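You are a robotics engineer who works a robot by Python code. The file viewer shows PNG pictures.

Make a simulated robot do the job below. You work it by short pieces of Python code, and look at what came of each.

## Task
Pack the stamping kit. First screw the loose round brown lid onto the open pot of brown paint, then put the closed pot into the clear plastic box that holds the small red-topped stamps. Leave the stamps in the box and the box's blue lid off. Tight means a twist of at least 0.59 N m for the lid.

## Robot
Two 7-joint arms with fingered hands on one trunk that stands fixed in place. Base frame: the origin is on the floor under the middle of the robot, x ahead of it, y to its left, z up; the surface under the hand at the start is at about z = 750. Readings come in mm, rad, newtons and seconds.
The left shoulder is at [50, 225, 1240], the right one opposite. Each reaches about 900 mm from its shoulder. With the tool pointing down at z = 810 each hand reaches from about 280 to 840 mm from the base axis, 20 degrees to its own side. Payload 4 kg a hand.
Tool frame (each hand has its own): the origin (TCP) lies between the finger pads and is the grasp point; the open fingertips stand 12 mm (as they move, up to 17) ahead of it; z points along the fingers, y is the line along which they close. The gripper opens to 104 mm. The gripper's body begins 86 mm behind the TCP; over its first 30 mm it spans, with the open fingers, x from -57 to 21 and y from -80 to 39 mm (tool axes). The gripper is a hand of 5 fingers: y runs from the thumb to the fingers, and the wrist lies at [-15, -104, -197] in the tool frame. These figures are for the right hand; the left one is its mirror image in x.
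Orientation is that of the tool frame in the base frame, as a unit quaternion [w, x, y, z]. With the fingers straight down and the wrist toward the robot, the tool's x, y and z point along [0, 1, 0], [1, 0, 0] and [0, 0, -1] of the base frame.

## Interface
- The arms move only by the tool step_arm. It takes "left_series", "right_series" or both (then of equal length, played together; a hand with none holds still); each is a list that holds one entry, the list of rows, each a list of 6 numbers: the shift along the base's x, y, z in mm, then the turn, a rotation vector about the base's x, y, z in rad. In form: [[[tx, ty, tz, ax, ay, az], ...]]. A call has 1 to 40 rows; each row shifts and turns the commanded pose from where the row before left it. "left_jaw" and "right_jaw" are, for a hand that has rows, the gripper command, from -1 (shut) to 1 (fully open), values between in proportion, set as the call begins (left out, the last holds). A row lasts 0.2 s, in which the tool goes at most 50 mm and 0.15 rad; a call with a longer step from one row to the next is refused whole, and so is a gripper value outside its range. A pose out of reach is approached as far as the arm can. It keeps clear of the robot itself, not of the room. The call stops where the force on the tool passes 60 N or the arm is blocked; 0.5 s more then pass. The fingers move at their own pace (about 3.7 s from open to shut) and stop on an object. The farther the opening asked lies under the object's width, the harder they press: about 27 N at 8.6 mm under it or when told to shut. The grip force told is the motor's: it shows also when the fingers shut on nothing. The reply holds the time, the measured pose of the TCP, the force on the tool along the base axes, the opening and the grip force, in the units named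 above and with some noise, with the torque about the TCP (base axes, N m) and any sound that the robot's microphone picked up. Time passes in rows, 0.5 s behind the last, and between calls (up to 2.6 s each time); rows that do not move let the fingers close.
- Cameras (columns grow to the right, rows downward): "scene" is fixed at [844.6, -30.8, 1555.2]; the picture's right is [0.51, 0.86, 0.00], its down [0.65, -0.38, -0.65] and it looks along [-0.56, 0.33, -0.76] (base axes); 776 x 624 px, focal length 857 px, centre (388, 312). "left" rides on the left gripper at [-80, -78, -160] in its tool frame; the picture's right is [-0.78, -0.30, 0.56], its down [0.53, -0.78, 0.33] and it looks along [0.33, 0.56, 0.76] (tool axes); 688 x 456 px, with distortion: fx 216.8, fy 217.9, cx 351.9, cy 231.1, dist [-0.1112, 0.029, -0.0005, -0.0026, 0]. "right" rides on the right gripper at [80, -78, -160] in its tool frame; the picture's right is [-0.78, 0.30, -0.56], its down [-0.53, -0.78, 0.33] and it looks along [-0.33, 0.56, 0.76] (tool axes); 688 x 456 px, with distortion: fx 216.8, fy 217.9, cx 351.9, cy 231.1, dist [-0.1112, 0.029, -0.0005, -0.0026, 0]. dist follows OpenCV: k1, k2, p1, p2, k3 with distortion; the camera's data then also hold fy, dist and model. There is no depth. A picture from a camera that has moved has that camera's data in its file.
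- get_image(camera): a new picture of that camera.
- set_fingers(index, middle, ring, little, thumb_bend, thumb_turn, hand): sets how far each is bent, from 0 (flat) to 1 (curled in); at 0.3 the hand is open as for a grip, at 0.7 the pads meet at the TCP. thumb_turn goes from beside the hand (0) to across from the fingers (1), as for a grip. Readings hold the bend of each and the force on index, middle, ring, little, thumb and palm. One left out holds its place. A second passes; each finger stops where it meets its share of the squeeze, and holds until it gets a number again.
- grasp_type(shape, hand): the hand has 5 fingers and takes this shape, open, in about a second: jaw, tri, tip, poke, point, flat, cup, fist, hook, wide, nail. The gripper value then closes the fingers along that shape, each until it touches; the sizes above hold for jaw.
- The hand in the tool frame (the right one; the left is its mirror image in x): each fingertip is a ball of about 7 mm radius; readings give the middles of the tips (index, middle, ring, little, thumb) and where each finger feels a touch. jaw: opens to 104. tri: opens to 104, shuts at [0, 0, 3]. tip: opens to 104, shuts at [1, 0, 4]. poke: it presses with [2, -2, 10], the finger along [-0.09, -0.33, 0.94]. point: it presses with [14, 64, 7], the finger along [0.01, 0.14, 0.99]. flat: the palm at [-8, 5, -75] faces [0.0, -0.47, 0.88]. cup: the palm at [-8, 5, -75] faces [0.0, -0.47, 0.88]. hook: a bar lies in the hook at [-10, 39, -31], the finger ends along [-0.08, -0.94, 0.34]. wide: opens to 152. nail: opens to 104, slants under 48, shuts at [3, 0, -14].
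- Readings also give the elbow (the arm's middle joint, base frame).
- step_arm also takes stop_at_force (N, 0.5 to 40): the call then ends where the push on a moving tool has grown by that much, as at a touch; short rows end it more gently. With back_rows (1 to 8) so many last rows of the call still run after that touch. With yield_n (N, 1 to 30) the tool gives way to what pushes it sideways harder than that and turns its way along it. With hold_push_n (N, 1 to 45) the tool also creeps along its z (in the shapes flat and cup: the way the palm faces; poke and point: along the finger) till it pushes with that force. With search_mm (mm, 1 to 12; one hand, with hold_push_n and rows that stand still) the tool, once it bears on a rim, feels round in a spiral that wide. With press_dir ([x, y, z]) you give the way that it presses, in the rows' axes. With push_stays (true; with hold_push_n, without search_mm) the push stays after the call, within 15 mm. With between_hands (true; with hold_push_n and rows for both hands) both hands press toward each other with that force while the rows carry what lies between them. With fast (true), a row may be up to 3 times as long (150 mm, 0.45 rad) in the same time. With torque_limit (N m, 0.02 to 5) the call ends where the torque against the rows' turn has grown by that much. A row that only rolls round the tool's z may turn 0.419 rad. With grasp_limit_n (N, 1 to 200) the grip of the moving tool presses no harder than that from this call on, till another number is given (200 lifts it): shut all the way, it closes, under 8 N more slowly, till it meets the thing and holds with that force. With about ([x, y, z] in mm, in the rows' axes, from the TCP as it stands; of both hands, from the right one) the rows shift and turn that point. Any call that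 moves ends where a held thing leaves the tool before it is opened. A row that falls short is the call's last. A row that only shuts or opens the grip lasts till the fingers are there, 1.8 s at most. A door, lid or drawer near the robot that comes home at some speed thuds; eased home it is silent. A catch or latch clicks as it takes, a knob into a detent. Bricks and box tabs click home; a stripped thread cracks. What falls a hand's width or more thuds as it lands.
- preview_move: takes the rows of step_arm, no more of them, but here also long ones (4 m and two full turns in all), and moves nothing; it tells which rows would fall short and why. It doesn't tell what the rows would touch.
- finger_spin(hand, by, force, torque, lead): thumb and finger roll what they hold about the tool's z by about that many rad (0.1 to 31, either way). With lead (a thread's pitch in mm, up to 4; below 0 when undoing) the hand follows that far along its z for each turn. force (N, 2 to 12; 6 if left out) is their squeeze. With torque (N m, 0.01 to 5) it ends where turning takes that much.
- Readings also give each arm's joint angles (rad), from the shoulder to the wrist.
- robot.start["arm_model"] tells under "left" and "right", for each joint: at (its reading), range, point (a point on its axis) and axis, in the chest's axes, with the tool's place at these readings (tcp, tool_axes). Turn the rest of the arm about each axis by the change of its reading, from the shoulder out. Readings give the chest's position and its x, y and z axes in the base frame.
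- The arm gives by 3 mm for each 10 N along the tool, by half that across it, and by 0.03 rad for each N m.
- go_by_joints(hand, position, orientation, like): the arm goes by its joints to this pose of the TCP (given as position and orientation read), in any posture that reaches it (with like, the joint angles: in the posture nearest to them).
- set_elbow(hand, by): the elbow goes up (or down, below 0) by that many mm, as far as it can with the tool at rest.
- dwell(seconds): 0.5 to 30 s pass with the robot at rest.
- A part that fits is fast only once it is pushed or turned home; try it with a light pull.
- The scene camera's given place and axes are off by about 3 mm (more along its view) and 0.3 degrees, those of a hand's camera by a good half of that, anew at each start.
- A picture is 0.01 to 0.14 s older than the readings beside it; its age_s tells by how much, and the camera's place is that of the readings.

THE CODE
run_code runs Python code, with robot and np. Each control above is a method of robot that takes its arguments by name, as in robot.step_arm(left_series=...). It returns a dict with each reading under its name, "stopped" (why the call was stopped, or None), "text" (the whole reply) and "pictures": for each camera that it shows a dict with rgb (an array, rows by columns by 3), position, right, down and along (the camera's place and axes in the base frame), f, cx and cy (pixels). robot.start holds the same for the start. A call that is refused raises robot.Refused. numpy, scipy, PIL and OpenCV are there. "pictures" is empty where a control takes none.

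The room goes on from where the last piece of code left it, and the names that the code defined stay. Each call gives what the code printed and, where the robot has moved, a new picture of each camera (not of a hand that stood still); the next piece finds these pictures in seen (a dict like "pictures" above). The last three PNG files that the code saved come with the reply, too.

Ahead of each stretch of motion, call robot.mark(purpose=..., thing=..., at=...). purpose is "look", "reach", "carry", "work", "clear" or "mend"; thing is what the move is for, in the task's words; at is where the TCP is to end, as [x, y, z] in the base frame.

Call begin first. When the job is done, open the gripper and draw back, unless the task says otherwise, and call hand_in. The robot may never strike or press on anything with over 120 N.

Request:
begin()

```text
The code runs in /workdir/runs/start0.
t: 0.0
left_position: [352.8, 478.7, 1080.6]
left_orientation: [0.001, 0.51, 0.86, 0.0]
left_contact_force: [0.3, -0.1, -0.4]
left_wrist_torque: [0.0, 0.01, 0.0]
left_width: 103.7
left_gripper_force: 0.0
left_shape: jaw
left_bend: [0.3, 0.3, 0.3, 0.3, 0.3, 0.97]
left_finger forces: [0.1, 0.1, 0.0, 0.1, 0.1, 0.0]
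left_fingertips: [[-5.9, 57.6, 3.0], [11.1, 59.6, 4.1], [28.1, 60.3, -0.2], [43.4, 57.4, -19.2], [0.7, -58.8, 2.2]]
left_joint angles: [-0.503, 1.093, 0.929, 2.349, 1.0, -1.684, 0.763]
left_elbow: [-8.8, 544.3, 1105.3]
right_position: [583.5, -0.4, 1097.1]
right_orientation: [0.0, 0.511, 0.859, 0.0]
right_contact_force: [-0.7, 0.2, 0.2]
right_wrist_torque: [-0.01, -0.01, 0.01]
right_width: 103.7
right_gripper_force: 0.0
right_shape: jaw
right_bend: [0.3, 0.3, 0.3, 0.3, 0.3, 0.97]
right_finger forces: [0.1, 0.1, 0.0, 0.1, 0.0, 0.0]
right_fingertips: [[5.4, 57.6, 3.2], [-11.0, 58.8, 4.1], [-28.8, 59.1, -0.5], [-42.6, 57.3, -18.3], [-0.1, -59.0, 2.4]]
right_joint angles: [1.201, 0.316, -0.916, 1.693, 0.853, -1.578, 0.555]
right_elbow: [369.1, -320.1, 1131.2]
chest position: [-0.3, 0.7, 1239.0]
chest axes: [[1.0, 0.0, 0.0], [0.0, 1.0, 0.0], [0.0, 0.0, 1.0]]
at 0 s; pictures: scene, right, left
```

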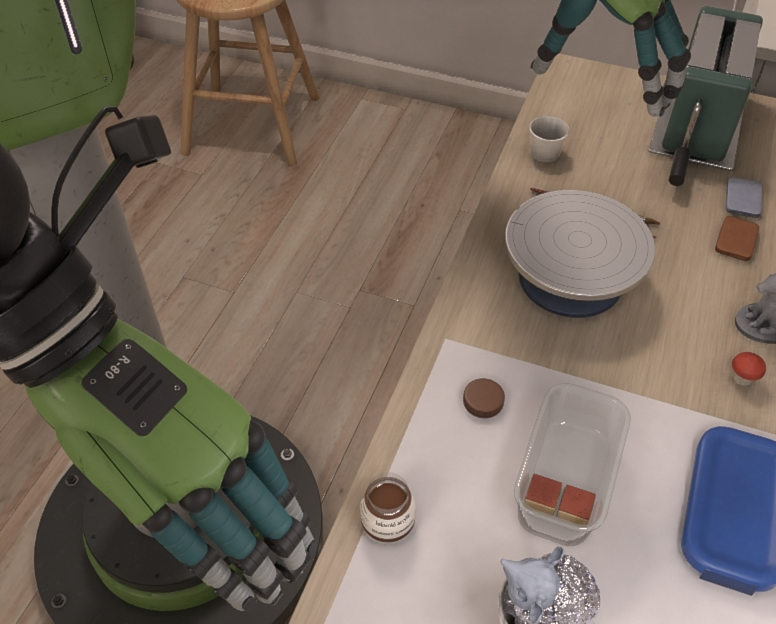

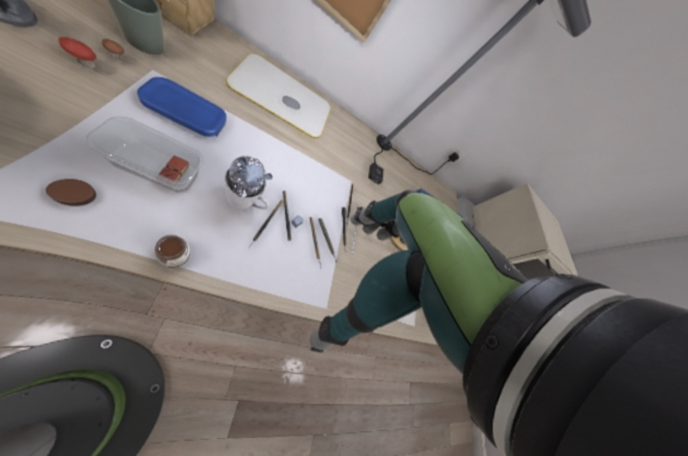

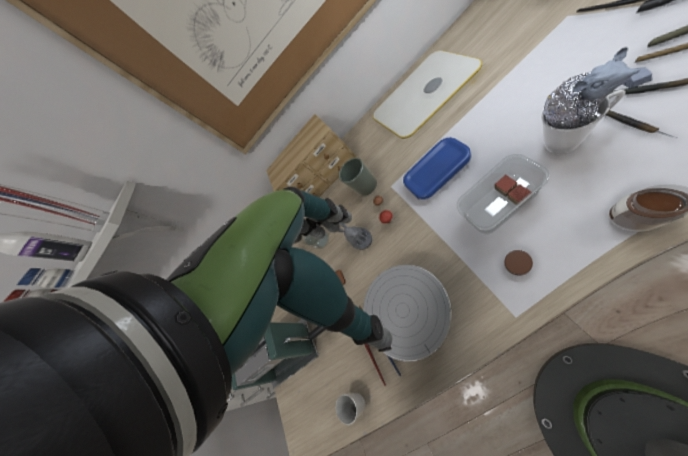

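```python
import numpy as np, cv2
from PIL import Image
S=robot.start
print(S.keys())
for k,p in S['pictures'].items():
    print(k,{a:(b if a!='rgb' else b.shape) for a,b in p.items()})
print(S['arm_model'])
P0=S['pictures']
def crop(p,x0,y0,x1,y1,s,name):
    im=Image.fromarray(p['rgb']).crop((x0,y0,x1,y1)).resize((int((x1-x0)*s),int((y1-y0)*s)),Image.BICUBIC); im.save(name)
crop(P0['scene'],340,350,660,624,4,'a.png')
crop(P0['right'],20,80,320,300,4,'b.png')
crop(P0['left'],440,40,688,300,4,'c.png')
```

```text
dict_keys(['stopped', 'text', 't', 'left_position', 'left_orientation', 'left_contact_force', 'left_wrist_torque', 'left_width', 'left_gripper_force', 'left_shape', 'left_bend', 'left_finger forces', 'left_fingertips', 'left_joint angles', 'left_elbow', 'right_position', 'right_orientation', 'right_contact_force', 'right_wrist_torque', 'right_width', 'right_gripper_force', 'right_shape', 'right_bend', 'right_finger forces', 'right_fingertips', 'right_joint angles', 'right_elbow', 'chest position', 'chest axes', 'pictures', 'arm_model'])
scene {'position': array([ 844.6,  -30.8, 1555.2]), 'right': array([0.5055, 0.8628, 0.    ]), 'down': array([ 0.6531, -0.3826, -0.6535]), 'along': array([-0.5638,  0.3303, -0.7569]), 'f': 857.2, 'cx': 388.0, 'cy': 312.0, 'age_s': 0.094, 'rgb': (624, 776, 3)}
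right {'position': array([ 478.6,   32.2, 1256.8]), 'right': array([ 0.632 , -0.5404,  0.5555]), 'down': array([-0.4273, -0.8409, -0.3321]), 'along': array([ 0.6465, -0.0275, -0.7624]), 'f': 216.8, 'cx': 351.9, 'cy': 231.1, 'fy': 217.9, 'dist': array([-0.1112,  0.029 , -0.0005, -0.0026,  0.    ]), 'model': 'radial', 'age_s': 0.083, 'rgb': (456, 688, 3)}
left {'position': array([ 322.6,  370.4, 1241.2]), 'right': array([ 0.1099, -0.8224, -0.5581]), 'down': array([-0.9387,  0.0986, -0.3304]), 'along': array([ 0.3268,  0.5602, -0.7612]), 'f': 216.8, 'cx': 351.9, 'cy': 231.1, 'fy': 217.9, 'dist': array([-0.1112,  0.029 , -0.0005, -0.0026,  0.    ]), 'model': 'radial', 'age_s': 0.079, 'rgb': (456, 688, 3)}
{'left': {'at': [-0.50248, 1.0917, 0.92904, 2.34939, 0.99955, -1.68372, 0.76219], 'range': [[-1.15192, 2.96706], [-0.40143, 2.56563], [-2.56563, 2.56563], [0.03491, 2.51327], [-2.86234, 2.86234], [-2.00713, 2.00713], [-3.00197, 3.00197]], 'point': [[50.0, 155.0, 0.0], [50.0, 225.0, 0.0], [26.7, 318.2, -42.4], [-10.3, 543.0, -134.7], [80.3, 522.8, -80.6], [253.8, 441.9, 36.5], [282.8, 457.8, -7.4]], 'axis': [[0.0, -1.0, 0.0], [0.8764, 0.0, -0.4816], [0.222, -0.8874, 0.4039], [0.4462, -0.2759, -0.8514], [-0.7731, 0.3603, -0.522], [-0.138, -0.8988, -0.4161], [-0.528, -0.2887, 0.7987]], 'slides': [False, False, False, False, False, False, False], 'tcp': [352.6, 478.9, -160.8], 'tool_axes': [[-0.4788, 0.8779, 0.0008], [0.8779, 0.4788, 0.0], [-0.0004, 0.0007, -1.0]]}, 'right': {'at': [1.20044, 0.31556, -0.9156, 1.69227, 0.85347, -1.57813, 0.55589], 'range': [[-1.15192, 2.96706], [-0.40143, 2.56563], [-2.56563, 2.56563], [0.03491, 2.51327], [-2.86234, 2.86234], [-2.00713, 2.00713], [-3.00197, 3.00197]], 'point': [[50.0, -155.0, 0.0], [50.0, -225.0, 0.0], [143.1, -257.6, -36.1], [369.2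, -318.5, -110.9], [423.7, -239.9, -61.9], [499.8, -63.5, 54.1], [528.9, -47.7, 10.2]], 'axis': [[0.0, -1.0, 0.0], [-0.362, 0.0, -0.9322], [0.8862, -0.3103, -0.3441], [0.1108, -0.5792, 0.8076], [0.3393, 0.7858, 0.5171], [0.7768, -0.5441, 0.3172], [0.5281, 0.2882, -0.7988]], 'slides': [False, False, False, False, False, False, False], 'tcp': [584.3, -0.3, -143.2], 'tool_axes': [[-0.4787, 0.878, 0.0002], [0.878, 0.4787, -0.0003], [-0.0004, 0.0001, -1.0]]}}
at 0 s; pictures: a.png, b.png, c.png
```

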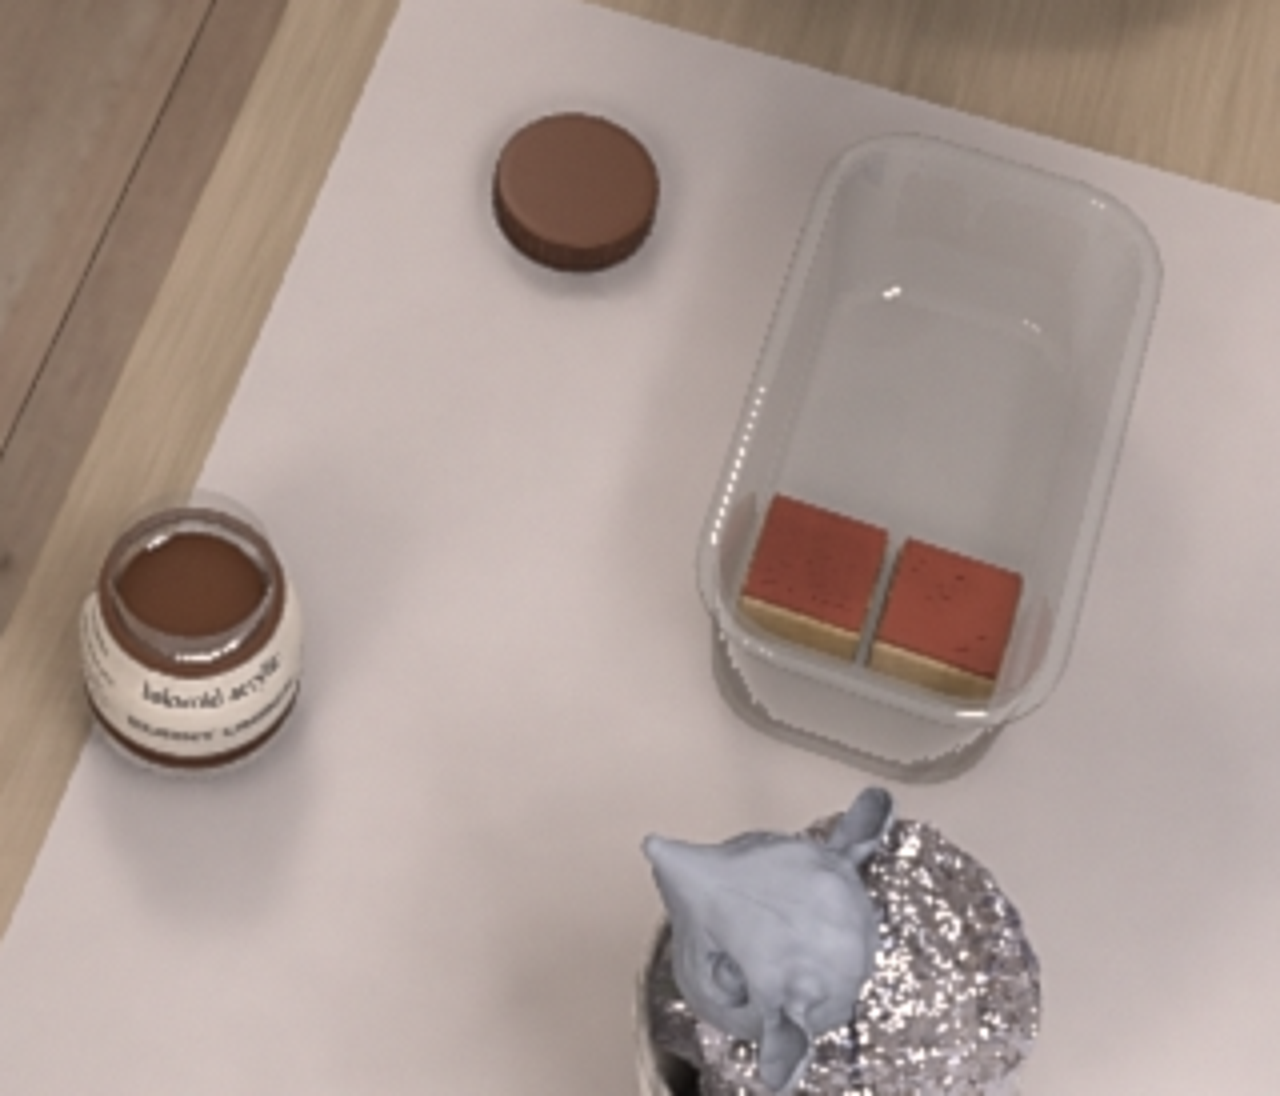

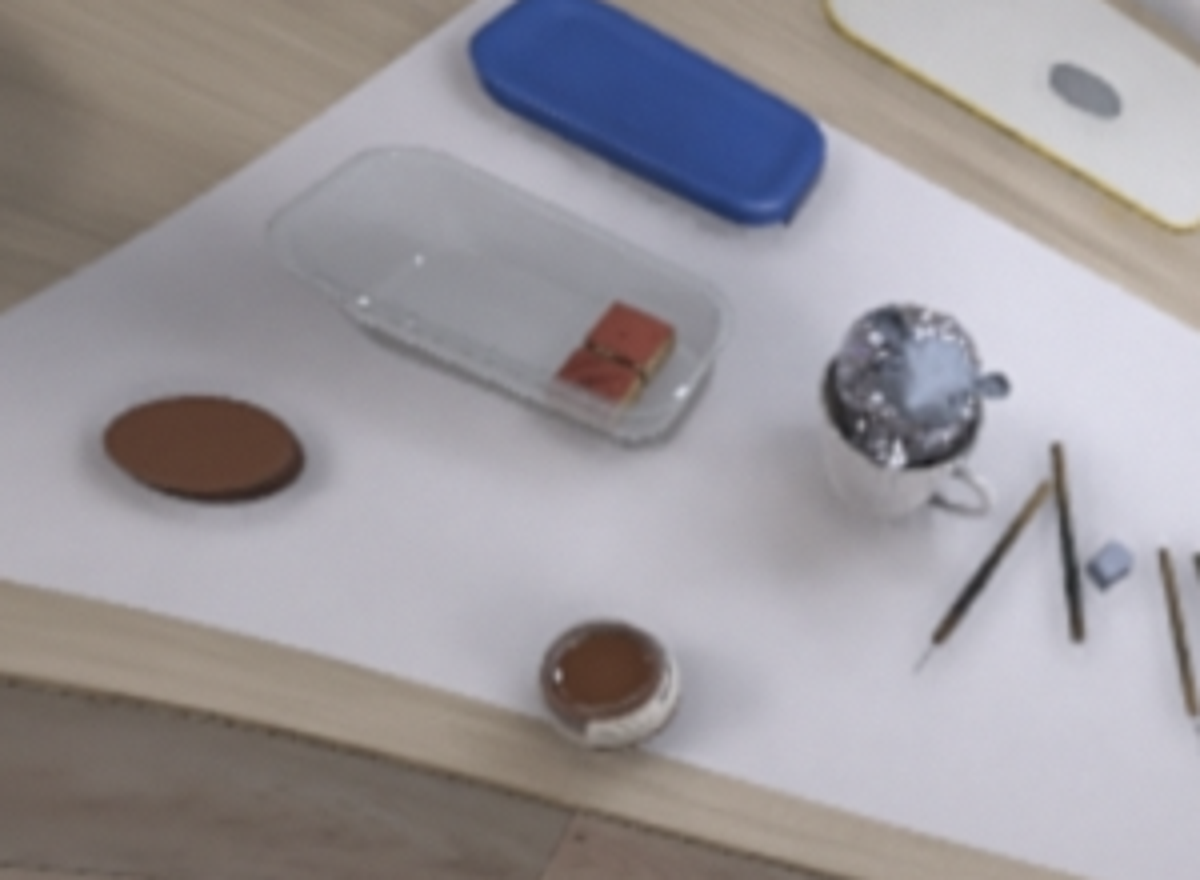

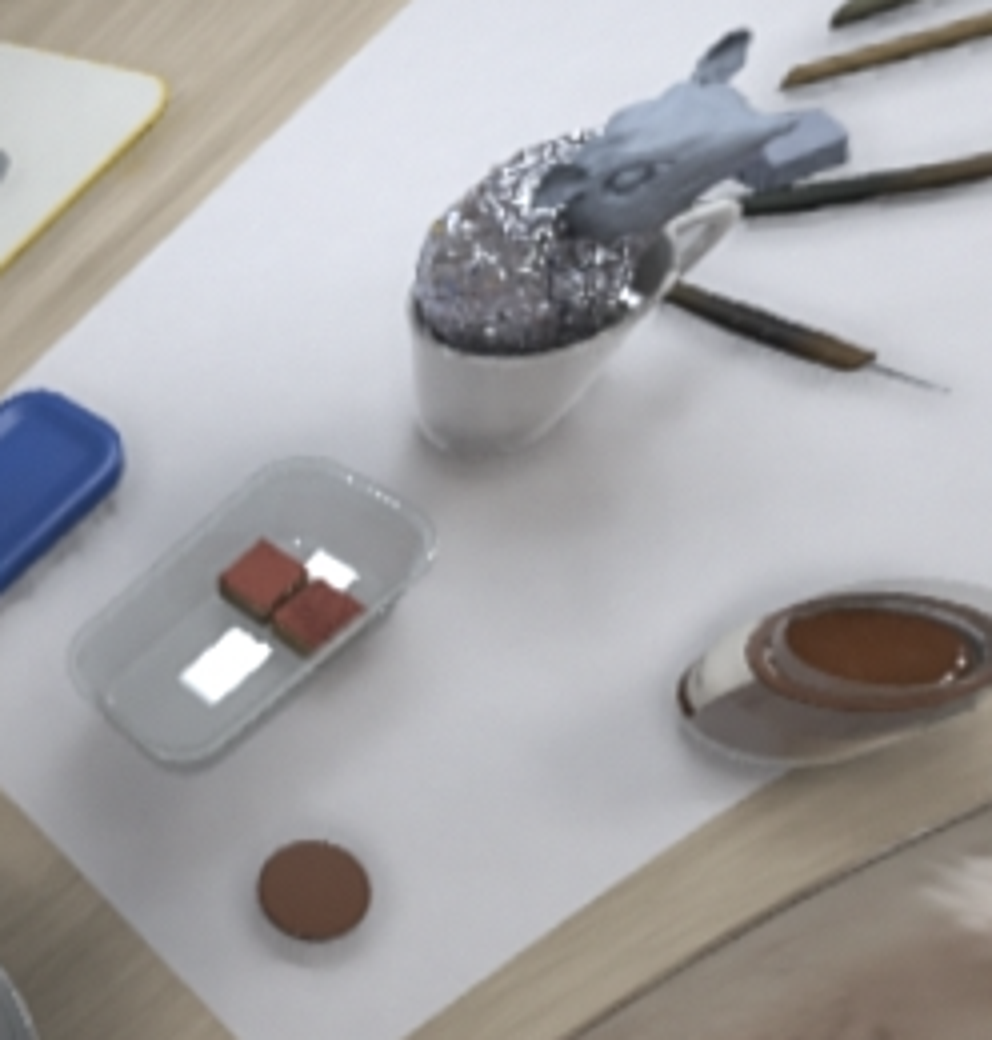

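```python
from scipy.spatial.transform import Rotation as Rot
from scipy.optimize import least_squares
def KD(p):
    K=np.array([[p['f'],0,p['cx']],[0,p.get('fy',p['f']),p['cy']],[0,0,1.]])
    return K,np.array(p.get('dist',np.zeros(5)),float)
def CR(p): return np.array([p['right'],p['down'],p['along']],float)
def ray(p,u,v):
    K,D=KD(p)
    x=cv2.undistortPointsIter(np.array([[[u,v]]],float),K,D,None,None,(cv2.TERM_CRITERIA_COUNT,100,0))[0,0]
    d=CR(p).T@np.array([x[0],x[1],1.]); return np.array(p['position'],float),d/np.linalg.norm(d)
def proj(p,X):
    X=np.atleast_2d(np.array(X,float)); K,D=KD(p)
    c=(X-p['position'])@CR(p).T
    return cv2.projectPoints(c,np.zeros(3),np.zeros(3),K,D)[0][:,0,:]
def onz(p,u,v,z):
    o,d=ray(p,u,v); return o+d*(z-o[2])/d[2]
def tri(obs):
    A=np.zeros((3,3));b=np.zeros(3)
    for p,u,v in obs:
        o,d=ray(p,u,v);M=np.eye(3)-np.outer(d,d);A+=M;b+=M@o
    X=np.linalg.solve(A,b)
    return X.round(1),[round(float(np.linalg.norm(np.cross(X-ray(p,u,v)[0],ray(p,u,v)[1]))),1) for p,u,v in obs]
np.set_printoptions(suppress=True,precision=3,linewidth=160)
sc,rc,lc=P0['scene'],P0['right'],P0['left']
A=lambda x,y:(sc,340+x/4-.5,350+y/4-.5)
B=lambda x,y:(rc,20+x/4-.5,80+y/4-.5)
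C=lambda x,y:(lc,440+x/4-.5,40+y/4-.5)
print('lid top',tri([A(577,181),B(199,442),C(314,889)]))
print('paint',tri([A(190,580),B(605,670),C(875,645)]))
print('stamp1',tri([A(815,562),B(600,372),C(318,612)]))
print('stamp2',tri([A(950,608),B(630,333),C(262,575)]))
print('paper corner',tri([(sc,446,339),(lc,516,317)]))
print('paper corner2',tri([(rc,153,70),(lc,391,186)]))
print('ear',tri([A(875,795),B(885,320),C(545,190)]))
print('ear2',tri([A(778,1085),B(1003,385),C(742,35)]))
print('turntable',tri([(sc,580,239),(lc,403,310)]))
for uv in [(446,339),(330,610),(300,620),(555,57),(776,420)]: print(uv,onz(sc,*uv,750))
```

```text
lid top (array([423.1, 334.1, 776.6]), [4.7, 3.7, 1.2])
paint (array([494.8, 169.2, 817.1]), [4.0, 3.8, 0.6])
stamp1 (array([556.5, 316. , 788.8]), [2.5, 2.4, 1.7])
stamp2 (array([581.6, 337.1, 785.5]), [4.0, 3.3, 1.1])
paper corner (array([329.6, 346.6, 771.5]), [2.9, 2.9])
paper corner2 (array([648.6, 604.8, 760.5]), [2.4, 2.4])
ear (array([648.9, 237.4, 909.6]), [4.5, 4.0, 1.5])
ear2 (array([684.4, 189.4, 907.1]), [2.4, 3.0, 2.1])
turntable (array([326.9, 531.8, 839.5]), [4.6, 4.6])
(446, 339) [317.429 359.254 750.   ]
(330, 610) [541.075  82.861 750.   ]
(300, 620) [535.23   53.847 750.   ]
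(555, 57) [-99.605 845.559 750.   ]
(776, 420) [602.141 614.552 750.   ]
at 0 s; pictures: none, as the robot has not moved
```

```python
def avg(cam,n=6):
    L=[]
    for i in range(n):
        r=robot.get_image(camera=cam); p=r['pictures'][cam]; L.append(p)
    q=dict(L[-1]); q['rgb']=np.mean([l['rgb'].astype(float) for l in L],0).round().astype(np.uint8)
    for k in ['position','right','down','along']: q[k]=np.mean([l[k] for l in L],0)
    print(cam,r.get('t'))
    return q
sc=avg('scene',4);rc=avg('right',4);lc=avg('left',4)
def zoom(p,x0,y0,x1,y1,s,name,lines=None,gamma=1.0,grid=10):
    im=p['rgb'][y0:y1,x0:x1]
    im=(255*(im/255.)**gamma).astype(np.uint8)
    im=cv2.resize(im,None,fx=s,fy=s,interpolation=cv2.INTER_CUBIC).copy()
    f=lambda uv:((np.array(uv)-[x0,y0]+.5)*s-.5)
    if grid:
        for x in range((x0//grid+1)*grid,x1,grid):
            X=int(f([x,0])[0]); cv2.line(im,(X,0),(X,8),(255,255,0),1); cv2.putText(im,str(x),(X-12,20),0,.4,(255,255,0),1)
        for y in range((y0//grid+1)*grid,y1,grid):
            Y=int(f([0,y])[1]); cv2.line(im,(0,Y),(8,Y),(255,255,0),1); cv2.putText(im,str(y),(10,Y+4),0,.4,(255,255,0),1)
    for X,c in (lines or []):
        uv=f(proj(p,X))
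        if len(uv)==1: cv2.circle(im,tuple(uv[0].round().astype(int).tolist()),3,c,-1)
        else: cv2.polylines(im,[(uv*16).round().astype(np.int32)],False,c,1,cv2.LINE_AA,4)
    if name: Image.fromarray(im).save(name)
    return im
zoom(sc,350,462,430,552,12,'a.png')
zoom(sc,450,365,520,430,12,'b.png')
im=np.hstack([zoom(rc,145,222,200,277,12,None),zoom(lc,600,178,688,233,12,None)]);Image.fromarray(im).save('c.png')
```

```text
scene None
right None
left None
at 0 s; pictures: a.png, b.png, c.png
```

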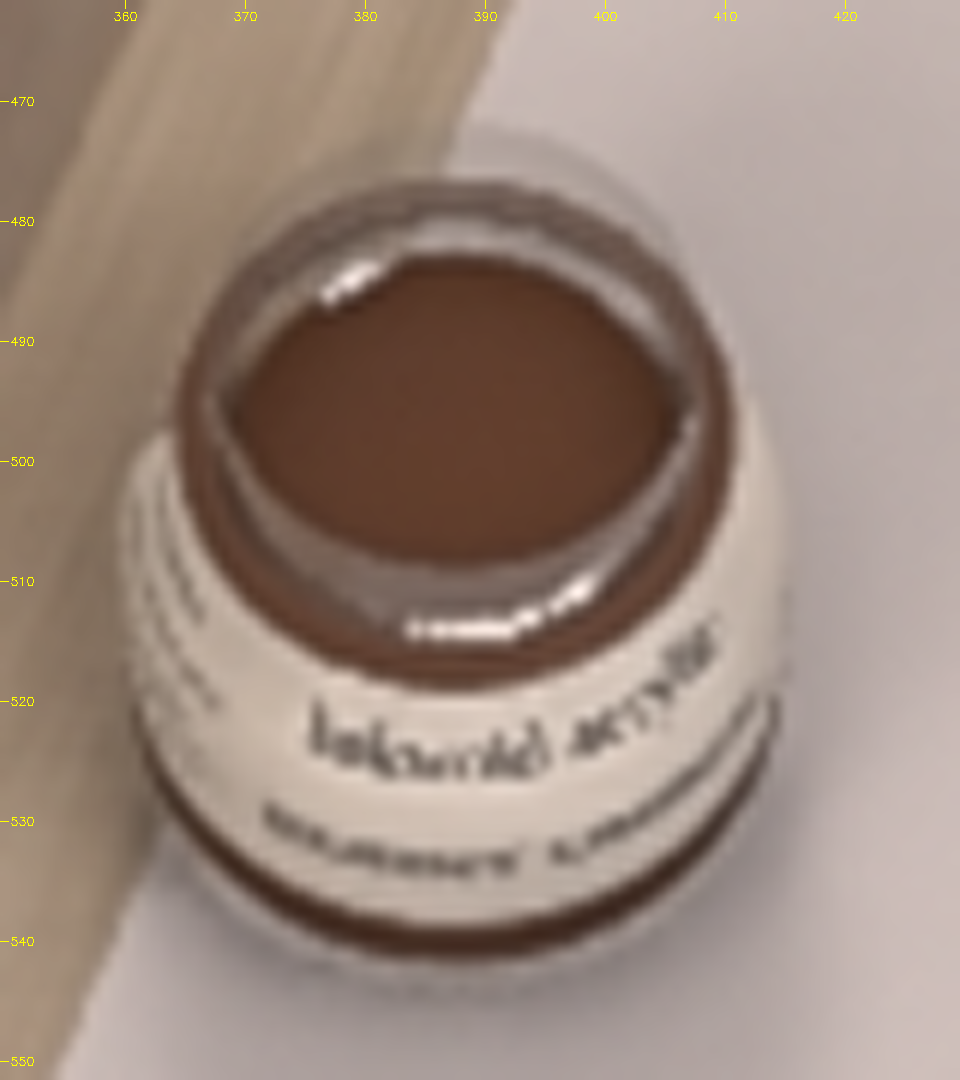

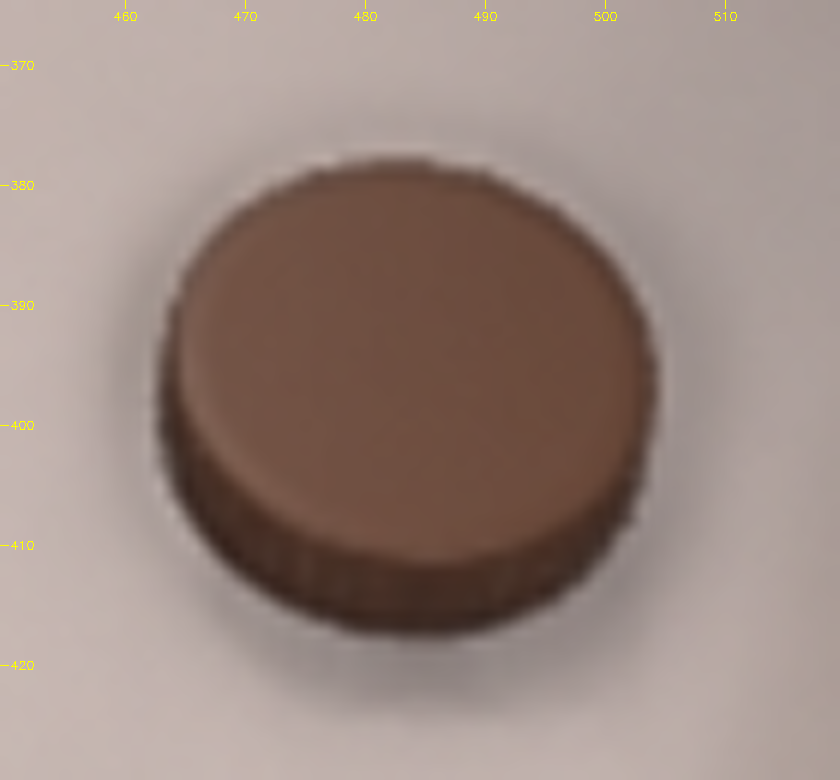

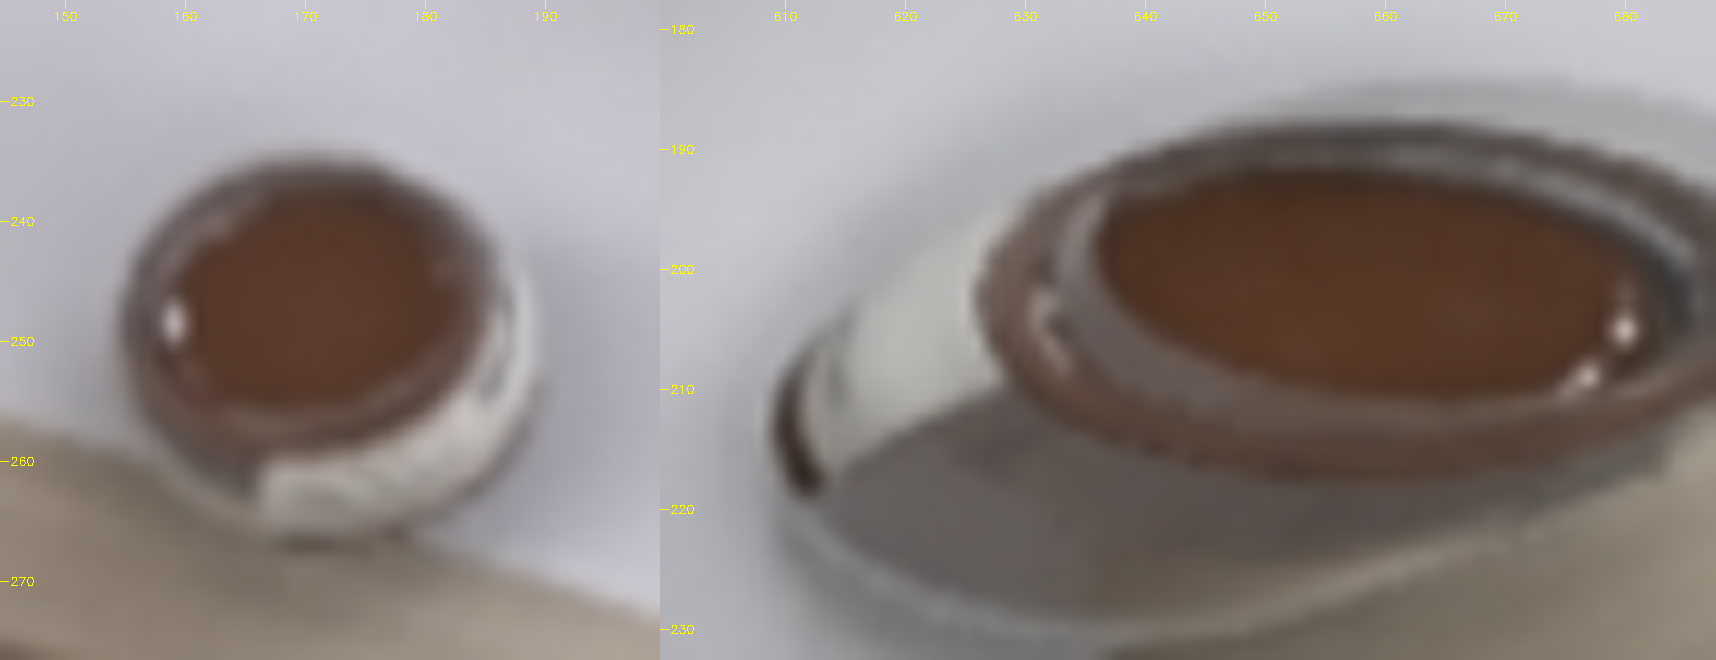

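```python
im=np.hstack([zoom(sc,515,465,605,535,8,None),zoom(rc,152,150,197,185,16,None,grid=5)])
im2=np.hstack([zoom(lc,488,170,533,205,16,None,grid=5),zoom(lc,495,245,540,280,16,None,grid=5)])
Image.fromarray(np.vstack([im,im2])).save('a.png')
im=np.hstack([zoom(sc,706,335,776,395,8,None),zoom(rc,45,20,115,80,8,None)])
im2=np.hstack([zoom(lc,368,200,403,230,16,None,grid=5),zoom(rc,35,160,105,220,8,None)])
Image.fromarray(np.vstack([im,im2])).save('b.png')
im=np.hstack([zoom(sc,426,320,476,360,10,None),zoom(lc,490,295,540,335,10,None)])
im2=np.hstack([zoom(rc,130,55,180,95,10,None),zoom(lc,375,165,425,205,10,None)])
im3=np.hstack([zoom(sc,555,220,605,260,10,None),zoom(lc,380,290,430,330,10,None)])
Image.fromarray(np.vstack([im,im2,im3])).save('c.png')
```

```text
at 0 s; pictures: a.png, b.png, c.png
```

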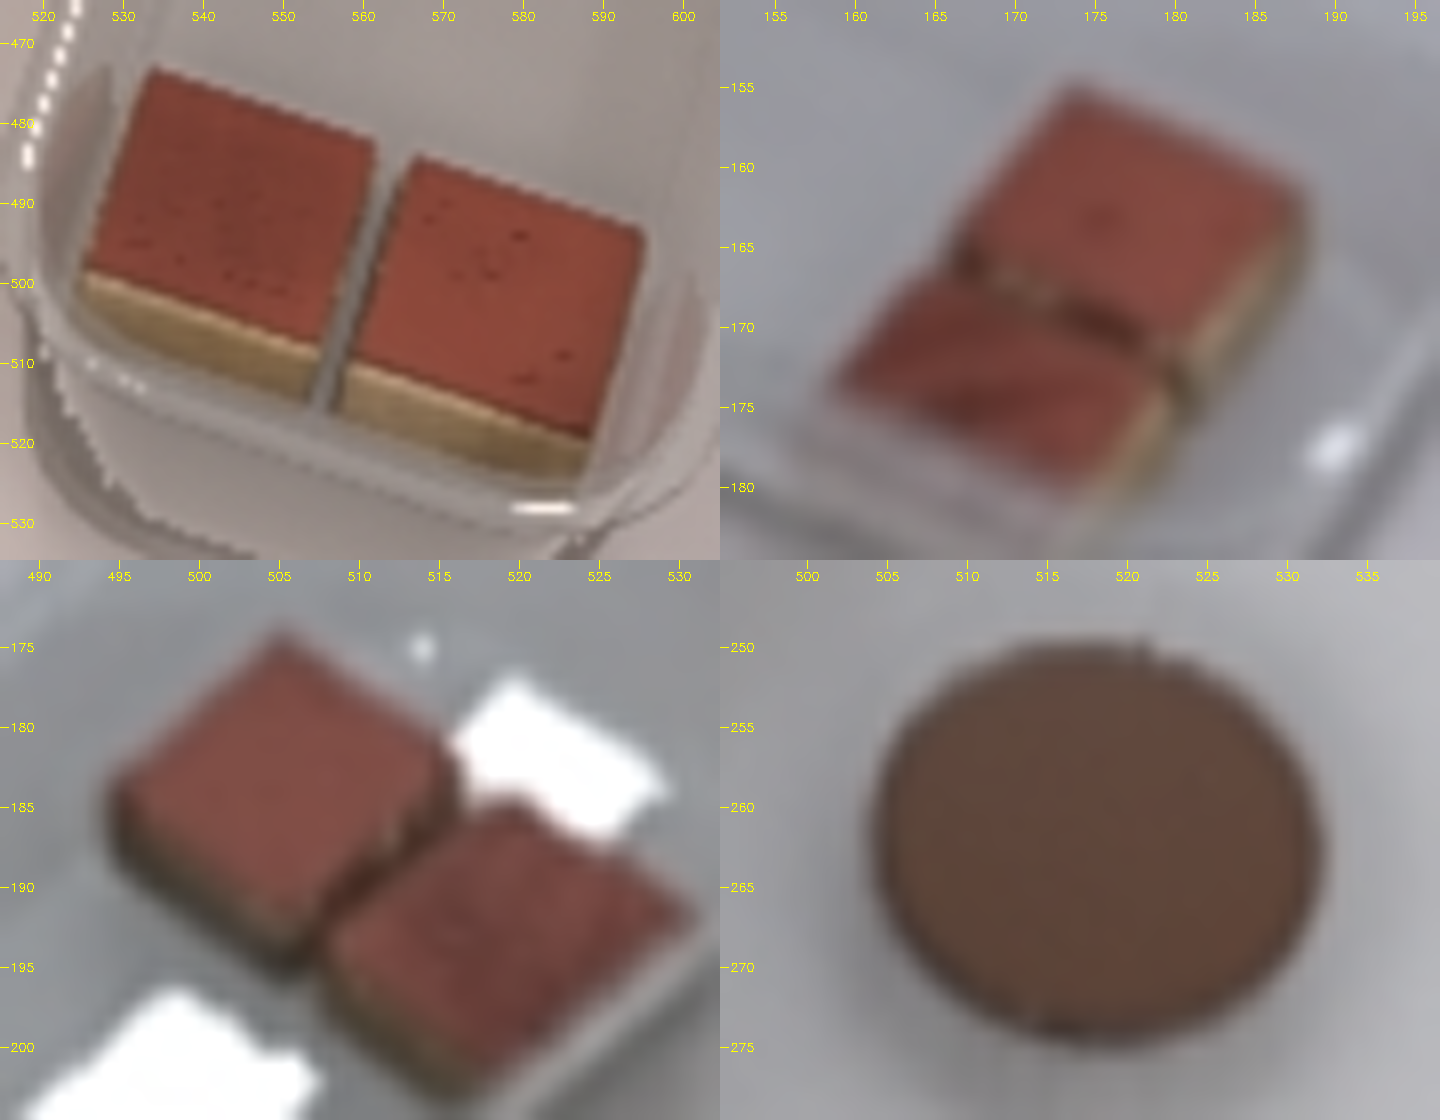

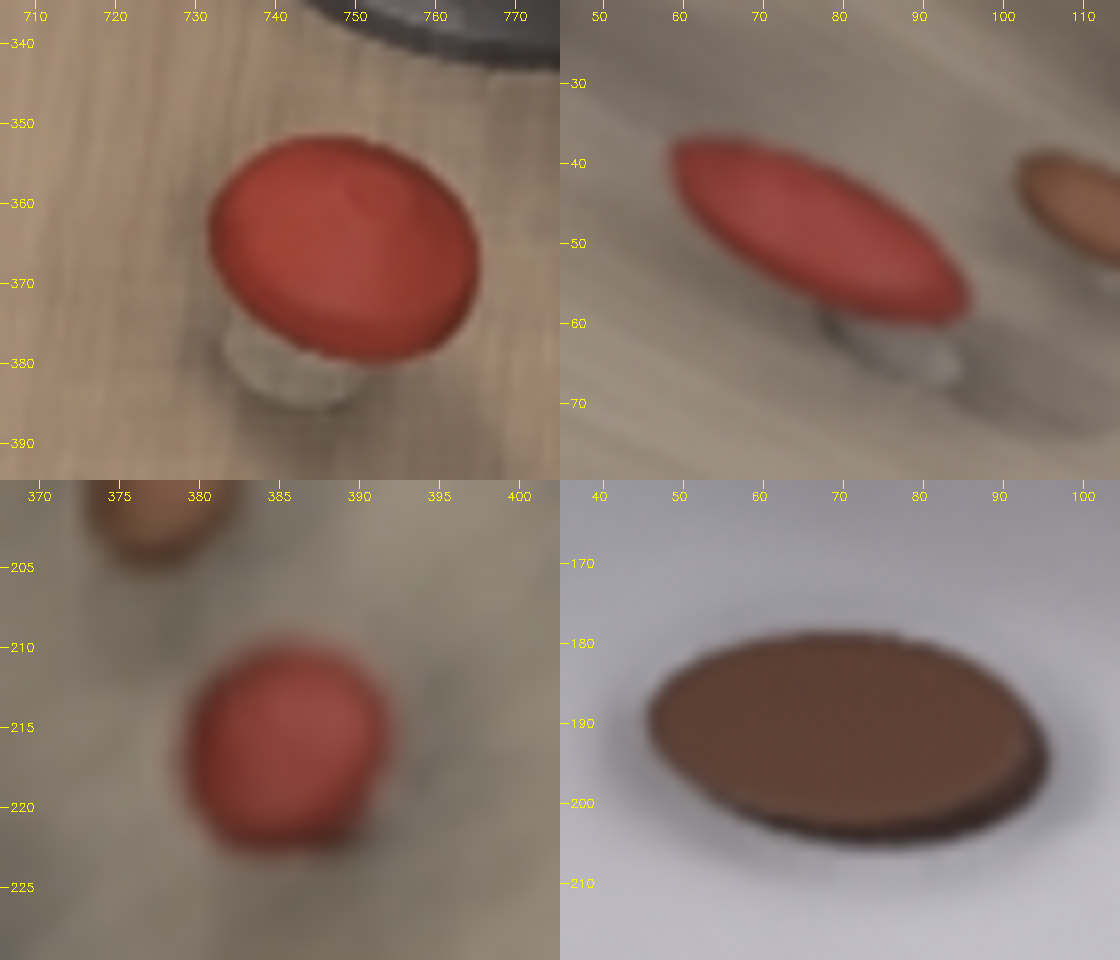

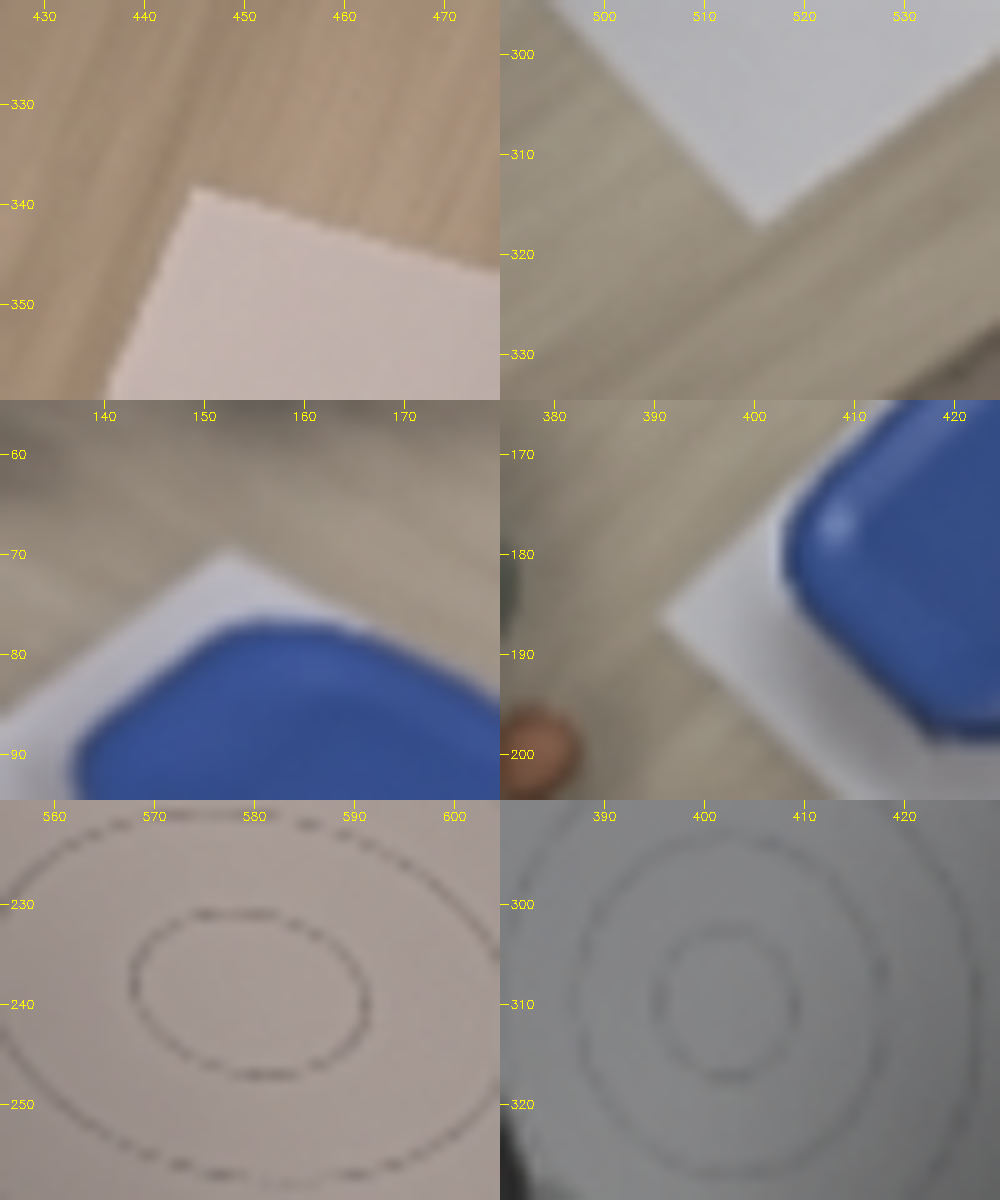

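```python
def corr(p,e):
    q=dict(p); R=CR(p); q['position']=p['position']+R.T@e[:3]
    R2=Rot.from_rotvec(e[3:6]).as_matrix().T@R
    q['right'],q['down'],q['along']=R2
    q['cx']=p['cx']-.5;q['cy']=p['cy']-.5
    return q
def circ(x,y,z,r,n=73):
    t=np.linspace(0,2*np.pi,n);return np.c_[x+r*np.cos(t),y+r*np.sin(t),np.full(n,z)]
def dist_poly(uv,pts):
    out=[]
    a=uv[:-1];b=uv[1:];d=b-a
    for q in pts:
        t=np.clip(((q-a)*d).sum(1)/((d*d).sum(1)+1e-12),0,1);c=a+d*t[:,None];n=np.linalg.norm(q-c,axis=1);i=n.argmin()
        out.append(n[i]*np.sign(d[i,0]*(q-a[i])[1]-d[i,1]*(q-a[i])[0]))
    return np.array(out)
PIC={'s':('scene',sc),'r':('right',rc),'l':('left',lc)}
PTS={'st2a':dict(s=(595.3,493.3),r=(188,161.5),l=(505.2,173.6)),
 }
# stamp 2 (far one): corners
PTS={'st2_far_free':dict(s=(595.4,493.3),r=(173.5,154.3),l=(494.3,183.2)),
 'st2_far_end':dict(s=(588.6,519.0),r=(188.0,161.3),l=(505.2,173.6)),
 'st1_in_end':dict(s=(554.3,507.7),r=(179.3,172.8),l=(519.0,183.8)),
 'st1_in_free':dict(s=(561.8,482.3),r=(164.5,165.8),l=(507.5,193.0)),
 'mush':dict(s=(748.7,365.8),r=(77.3,48.3),l=(385.4,216.4)),
 'pc1':dict(s=(444.8,338.0),l=(515.6,317.7)),
 'pc2':dict(r=(152.6,68.8),l=(390,186)),
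 'tt':dict(s=(579.6,239.0),l=(402.2,309.7)),
}
Z=lambda x0,y0,s,L,ox=0,oy=0:np.array([[x0+(x-ox+.5)/s-.5,y0+(y-oy+.5)/s-.5] for x,y in L])
CIRC=[('lidtop','s',Z(450,365,12,[(400,158),(280,183),(190,270),(168,340),(200,450),(300,537),(430,570),(560,535),(645,440),(657,380),(620,262),(520,186)])),
('lidbot','s',Z(450,365,12,[(160,440),(200,540),(300,616),(420,639),(540,610),(625,530)])),
('lidtop','r',Z(35,160,8,[(645,718),(690,662),(760,637),(840,630),(930,643),(1000,682),(1000,790),(900,822),(790,818)],560,480)),
('lidbot','r',Z(35,160,8,[(1050,760),(1020,810),(950,842),(880,850),(790,838)],560,480)),
('lidtop','l',Z(495,245,16,[(1090,637),(980,657),(905,725),(1220,675),(1300,760),(1328,855),(1290,965)],720,560)),
('lidbot','l',Z(495,245,16,[(870,860),(900,950),(990,1025),(1110,1050)],720,560)),
('paint','s',Z(350,462,12,[(455,180),(320,212),(215,305),(172,420),(205,560),(310,655),(450,692),(600,655),(705,555),(738,430),(700,305),(600,215)])),
('labtop','s',Z(350,462,12,[])),
('labbot','s',Z(350,462,12,[(150,760),(215,838),(320,903),(455,928),(600,898),(700,828),(760,750)])),
('potbot','s',Z(350,462,12,[(200,890),(310,960),(455,986),(600,955),(710,885)])),
('rim','s',Z(350,462,12,[(470,122),(570,150),(660,220),(350,145),(270,200)])),
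('paint','l',Z(600,178,12,[(975,290),(1030,200),(1150,145),(1350,120),(1550,138),(1700,185),(1040,410),(1180,462),(1350,482),(1550,460),(1690,405)],660,0)),
('paint','r',Z(145,222,12,[(320,158),(200,190),(130,290),(150,410),(260,462),(400,435),(490,340),(480,235)])),
('potbot','l',Z(600,178,12,[(790,530),(860,595),(980,638),(1100,648)],660,0)),
]
names=['lx','ly','lz','lr','tz','px','py','paintz','paintr','labz','pr','botr','rimz','rimr']
x0=dict(lx=420,ly=336,lz=768,lr=23,tz=753,px=493,py=170,paintz=812,paintr=22,labz=760,pr=27,botr=26,rimz=822,rimr=21)
def circs(g):
    return dict(lidtop=(g['lx'],g['ly'],g['lz'],g['lr']),lidbot=(g['lx'],g['ly'],g['tz'],g['lr']),paint=(g['px'],g['py'],g['paintz'],g['paintr']),
      labbot=(g['px'],g['py'],g['labz'],g['pr']),potbot=(g['px'],g['py'],g['tz']+1,g['botr']),rim=(g['px'],g['py'],g['rimz'],g['rimr']))
def solve(extra=None,verbose=True):
    pn=list(PTS)
    X0=[tri([(PIC[k][1],*uv) for k,uv in PTS[n].items()])[0] for n in pn]
    v0=np.r_[np.zeros(18),[x0[n] for n in names],np.ravel(X0)]
    sig=np.r_[3,3,5,[.0052]*3,[1.7]*3,[.003]*3,[1.7]*3,[.003]*3]
    def un(v):
        E={'scene':v[:6]*sig[:6],'right':v[6:12]*sig[6:12],'left':v[12:18]*sig[12:]}
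        return E,dict(zip(names,v[18:18+len(names)])),dict(zip(pn,v[18+len(names):].reshape(-1,3)))
    def res(v,det=False):
        E,g,X=un(v);Q={k:corr(p,E[c]) for k,(c,p) in PIC.items()};r={'prior':v[:18]}
        for n in pn:
            for k,uv in PTS[n].items(): r[n+k]=(proj(Q[k],X[n])[0]-uv)/.5
        cs=circs(g)
        for n,k,pts in CIRC:
            if len(pts): r[n+k]=dist_poly(proj(Q[k],circ(*cs[n])),pts)/.6
        r['tz']=np.array([(X['pc1'][2]-g['tz'])/.3,(X['pc2'][2]-g['tz'])/.3,(g['tz']-750)/15,(g['rimr']-g['lr']+2.5)/1])
        if extra: r['extra']=extra(E,g,X,Q)
        return r if det else np.concatenate(list(r.values()))
    s=least_squares(res,v0,loss='soft_l1',f_scale=2)
    E,g,X=un(s.x)
    if verbose:
        sd=np.sqrt(np.diag(np.linalg.pinv(s.jac.T@s.jac)))
        for k,r in res(s.x,True).items(): print(k,r.round(1))
        print({n:(round(float(g[n]),1),round(float(sd[18+i]),1)) for i,n in enumerate(names)});print(X)
    return E,g,X
E,g,X=solve()
def TR(r,h): 
    q=r[h+'_orientation'];return np.array(r[h+'_position'],float),Rot.from_quat([q[1],q[2],q[3],q[0]]).as_matrix()
def tips(r,h):
    p,R=TR(r,h);return p+np.array(r[h+'_fingertips'])@R.T
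s2=corr(sc,E['scene'])
zoom(s2,190,490,330,624,7,'a.png',[(t,(255,0,0)) for t in tips(S,'right')])
zoom(s2,520,20,700,130,6,'b.png',[(t,(255,0,0)) for t in tips(S,'left')])
zoom(s2,350,462,430,552,10,'c.png',[(circ(*c),(0,255,0)) for c in circs(g).values()])
```

```text
prior [-0.7  0.4  0.3 -1.2 -0.8 -1.1  0.5 -0.4 -0.8 -0.4  0.   0.9  0.2  0.2  0.9 -0.3 -0.6 -0.2]
st2_far_frees [-0.4  0. ]
st2_far_freer [ 0.5 -0.6]
st2_far_freel [-0.4  0.3]
st2_far_ends [-0.2 -0.1]
st2_far_endr [ 0.7 -0.5]
st2_far_endl [-0.2  0.4]
st1_in_ends [ 0.  -0.2]
st1_in_endr [0.3 0.5]
st1_in_endl [-0.3 -0.2]
st1_in_frees [-0.   0.1]
st1_in_freer [-0.2 -0.2]
st1_in_freel [ 0.1 -0. ]
mushs [ 0.1 -0.6]
mushr [0.2 0.6]
mushl [-0.4 -0.1]
pc1s [ 0.2 -0.2]
pc1l [ 0.3 -0.1]
pc2r [-0.1 -0.2]
pc2l [ 0.3 -0.2]
tts [ 0.1 -0. ]
ttl [0.1 0.1]
lidtops [ 0.6  0.5 -0.3 -0.1 -0.2  0.   0.4 -0.  -0.3 -0.3  0.5  0.4]
lidbots [-0.2  0.1  0.2 -0.1 -0.3 -0.2]
lidtopr [-0.6 -0.2  0.   0.  -0.  -0.6  1.4  0.  -0.5]
lidbotr [-0.1 -0.1 -0.1 -0.1 -0.1]
lidtopl [ 0.3  0.5 -0.2  0.2 -0.4 -0.   0.6]
lidbotl [ 0.   0.4  0.2 -0. ]
paints [-0.3 -0.4 -0.7 -0.1  0.2  0.   0.2  0.1 -0.  -0.1  0.  -0.1]
labbots [ 0.3  0.1  0.1  0.   0.  -0.4 -0.2]
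potbots [ 0.8 -0.4 -1.3 -1.   0.5]
rims [ 0.4 -0.1 -0.  -0.1 -0.3]
paintl [-0.4  0.3  0.3  0.2  0.4  0.8  0.5 -0.1  0.2  0.2 -0.5]
paintr [ 0.2  0.3 -1.   0.6  0.  -0.8 -0.3  0.3]
potbotl [-0.3  0.9  0.9  0.3]
tz [-0.1 -0.1  0.6 -0.2]
{'lx': (423.6, 1.6), 'ly': (333.3, 1.9), 'lz': (770.5, 3.7), 'lr': (22.7, 0.2), 'tz': (758.6, 3.8), 'px': (495.9, 1.6), 'py': (168.2, 1.6), 'paintz': (805.4, 3.3), 'paintr': (22.9, 0.2), 'labz': (774.3, 4.1), 'pr': (28.2, 0.8), 'botr': (27.1, 0.5), 'rimz': (819.2, 3.7), 'rimr': (20.0, 0.8)}
{'st2_far_free': array([585.363, 356.491, 783.181]), 'st2_far_end': array([603.718, 333.626, 781.966]), 'st1_in_end': array([576.55 , 312.816, 780.24 ]), 'st1_in_free': array([558.714, 335.243, 782.839]), 'mush': array([545.923, 606.237, 784.146]), 'pc1': array([326.143, 344.762, 758.558]), 'pc2': array([650.313, 609.536, 758.569]), 'tt': array([324.198, 532.772, 828.724])}
at 0 s; pictures: a.png, b.png, c.png
```

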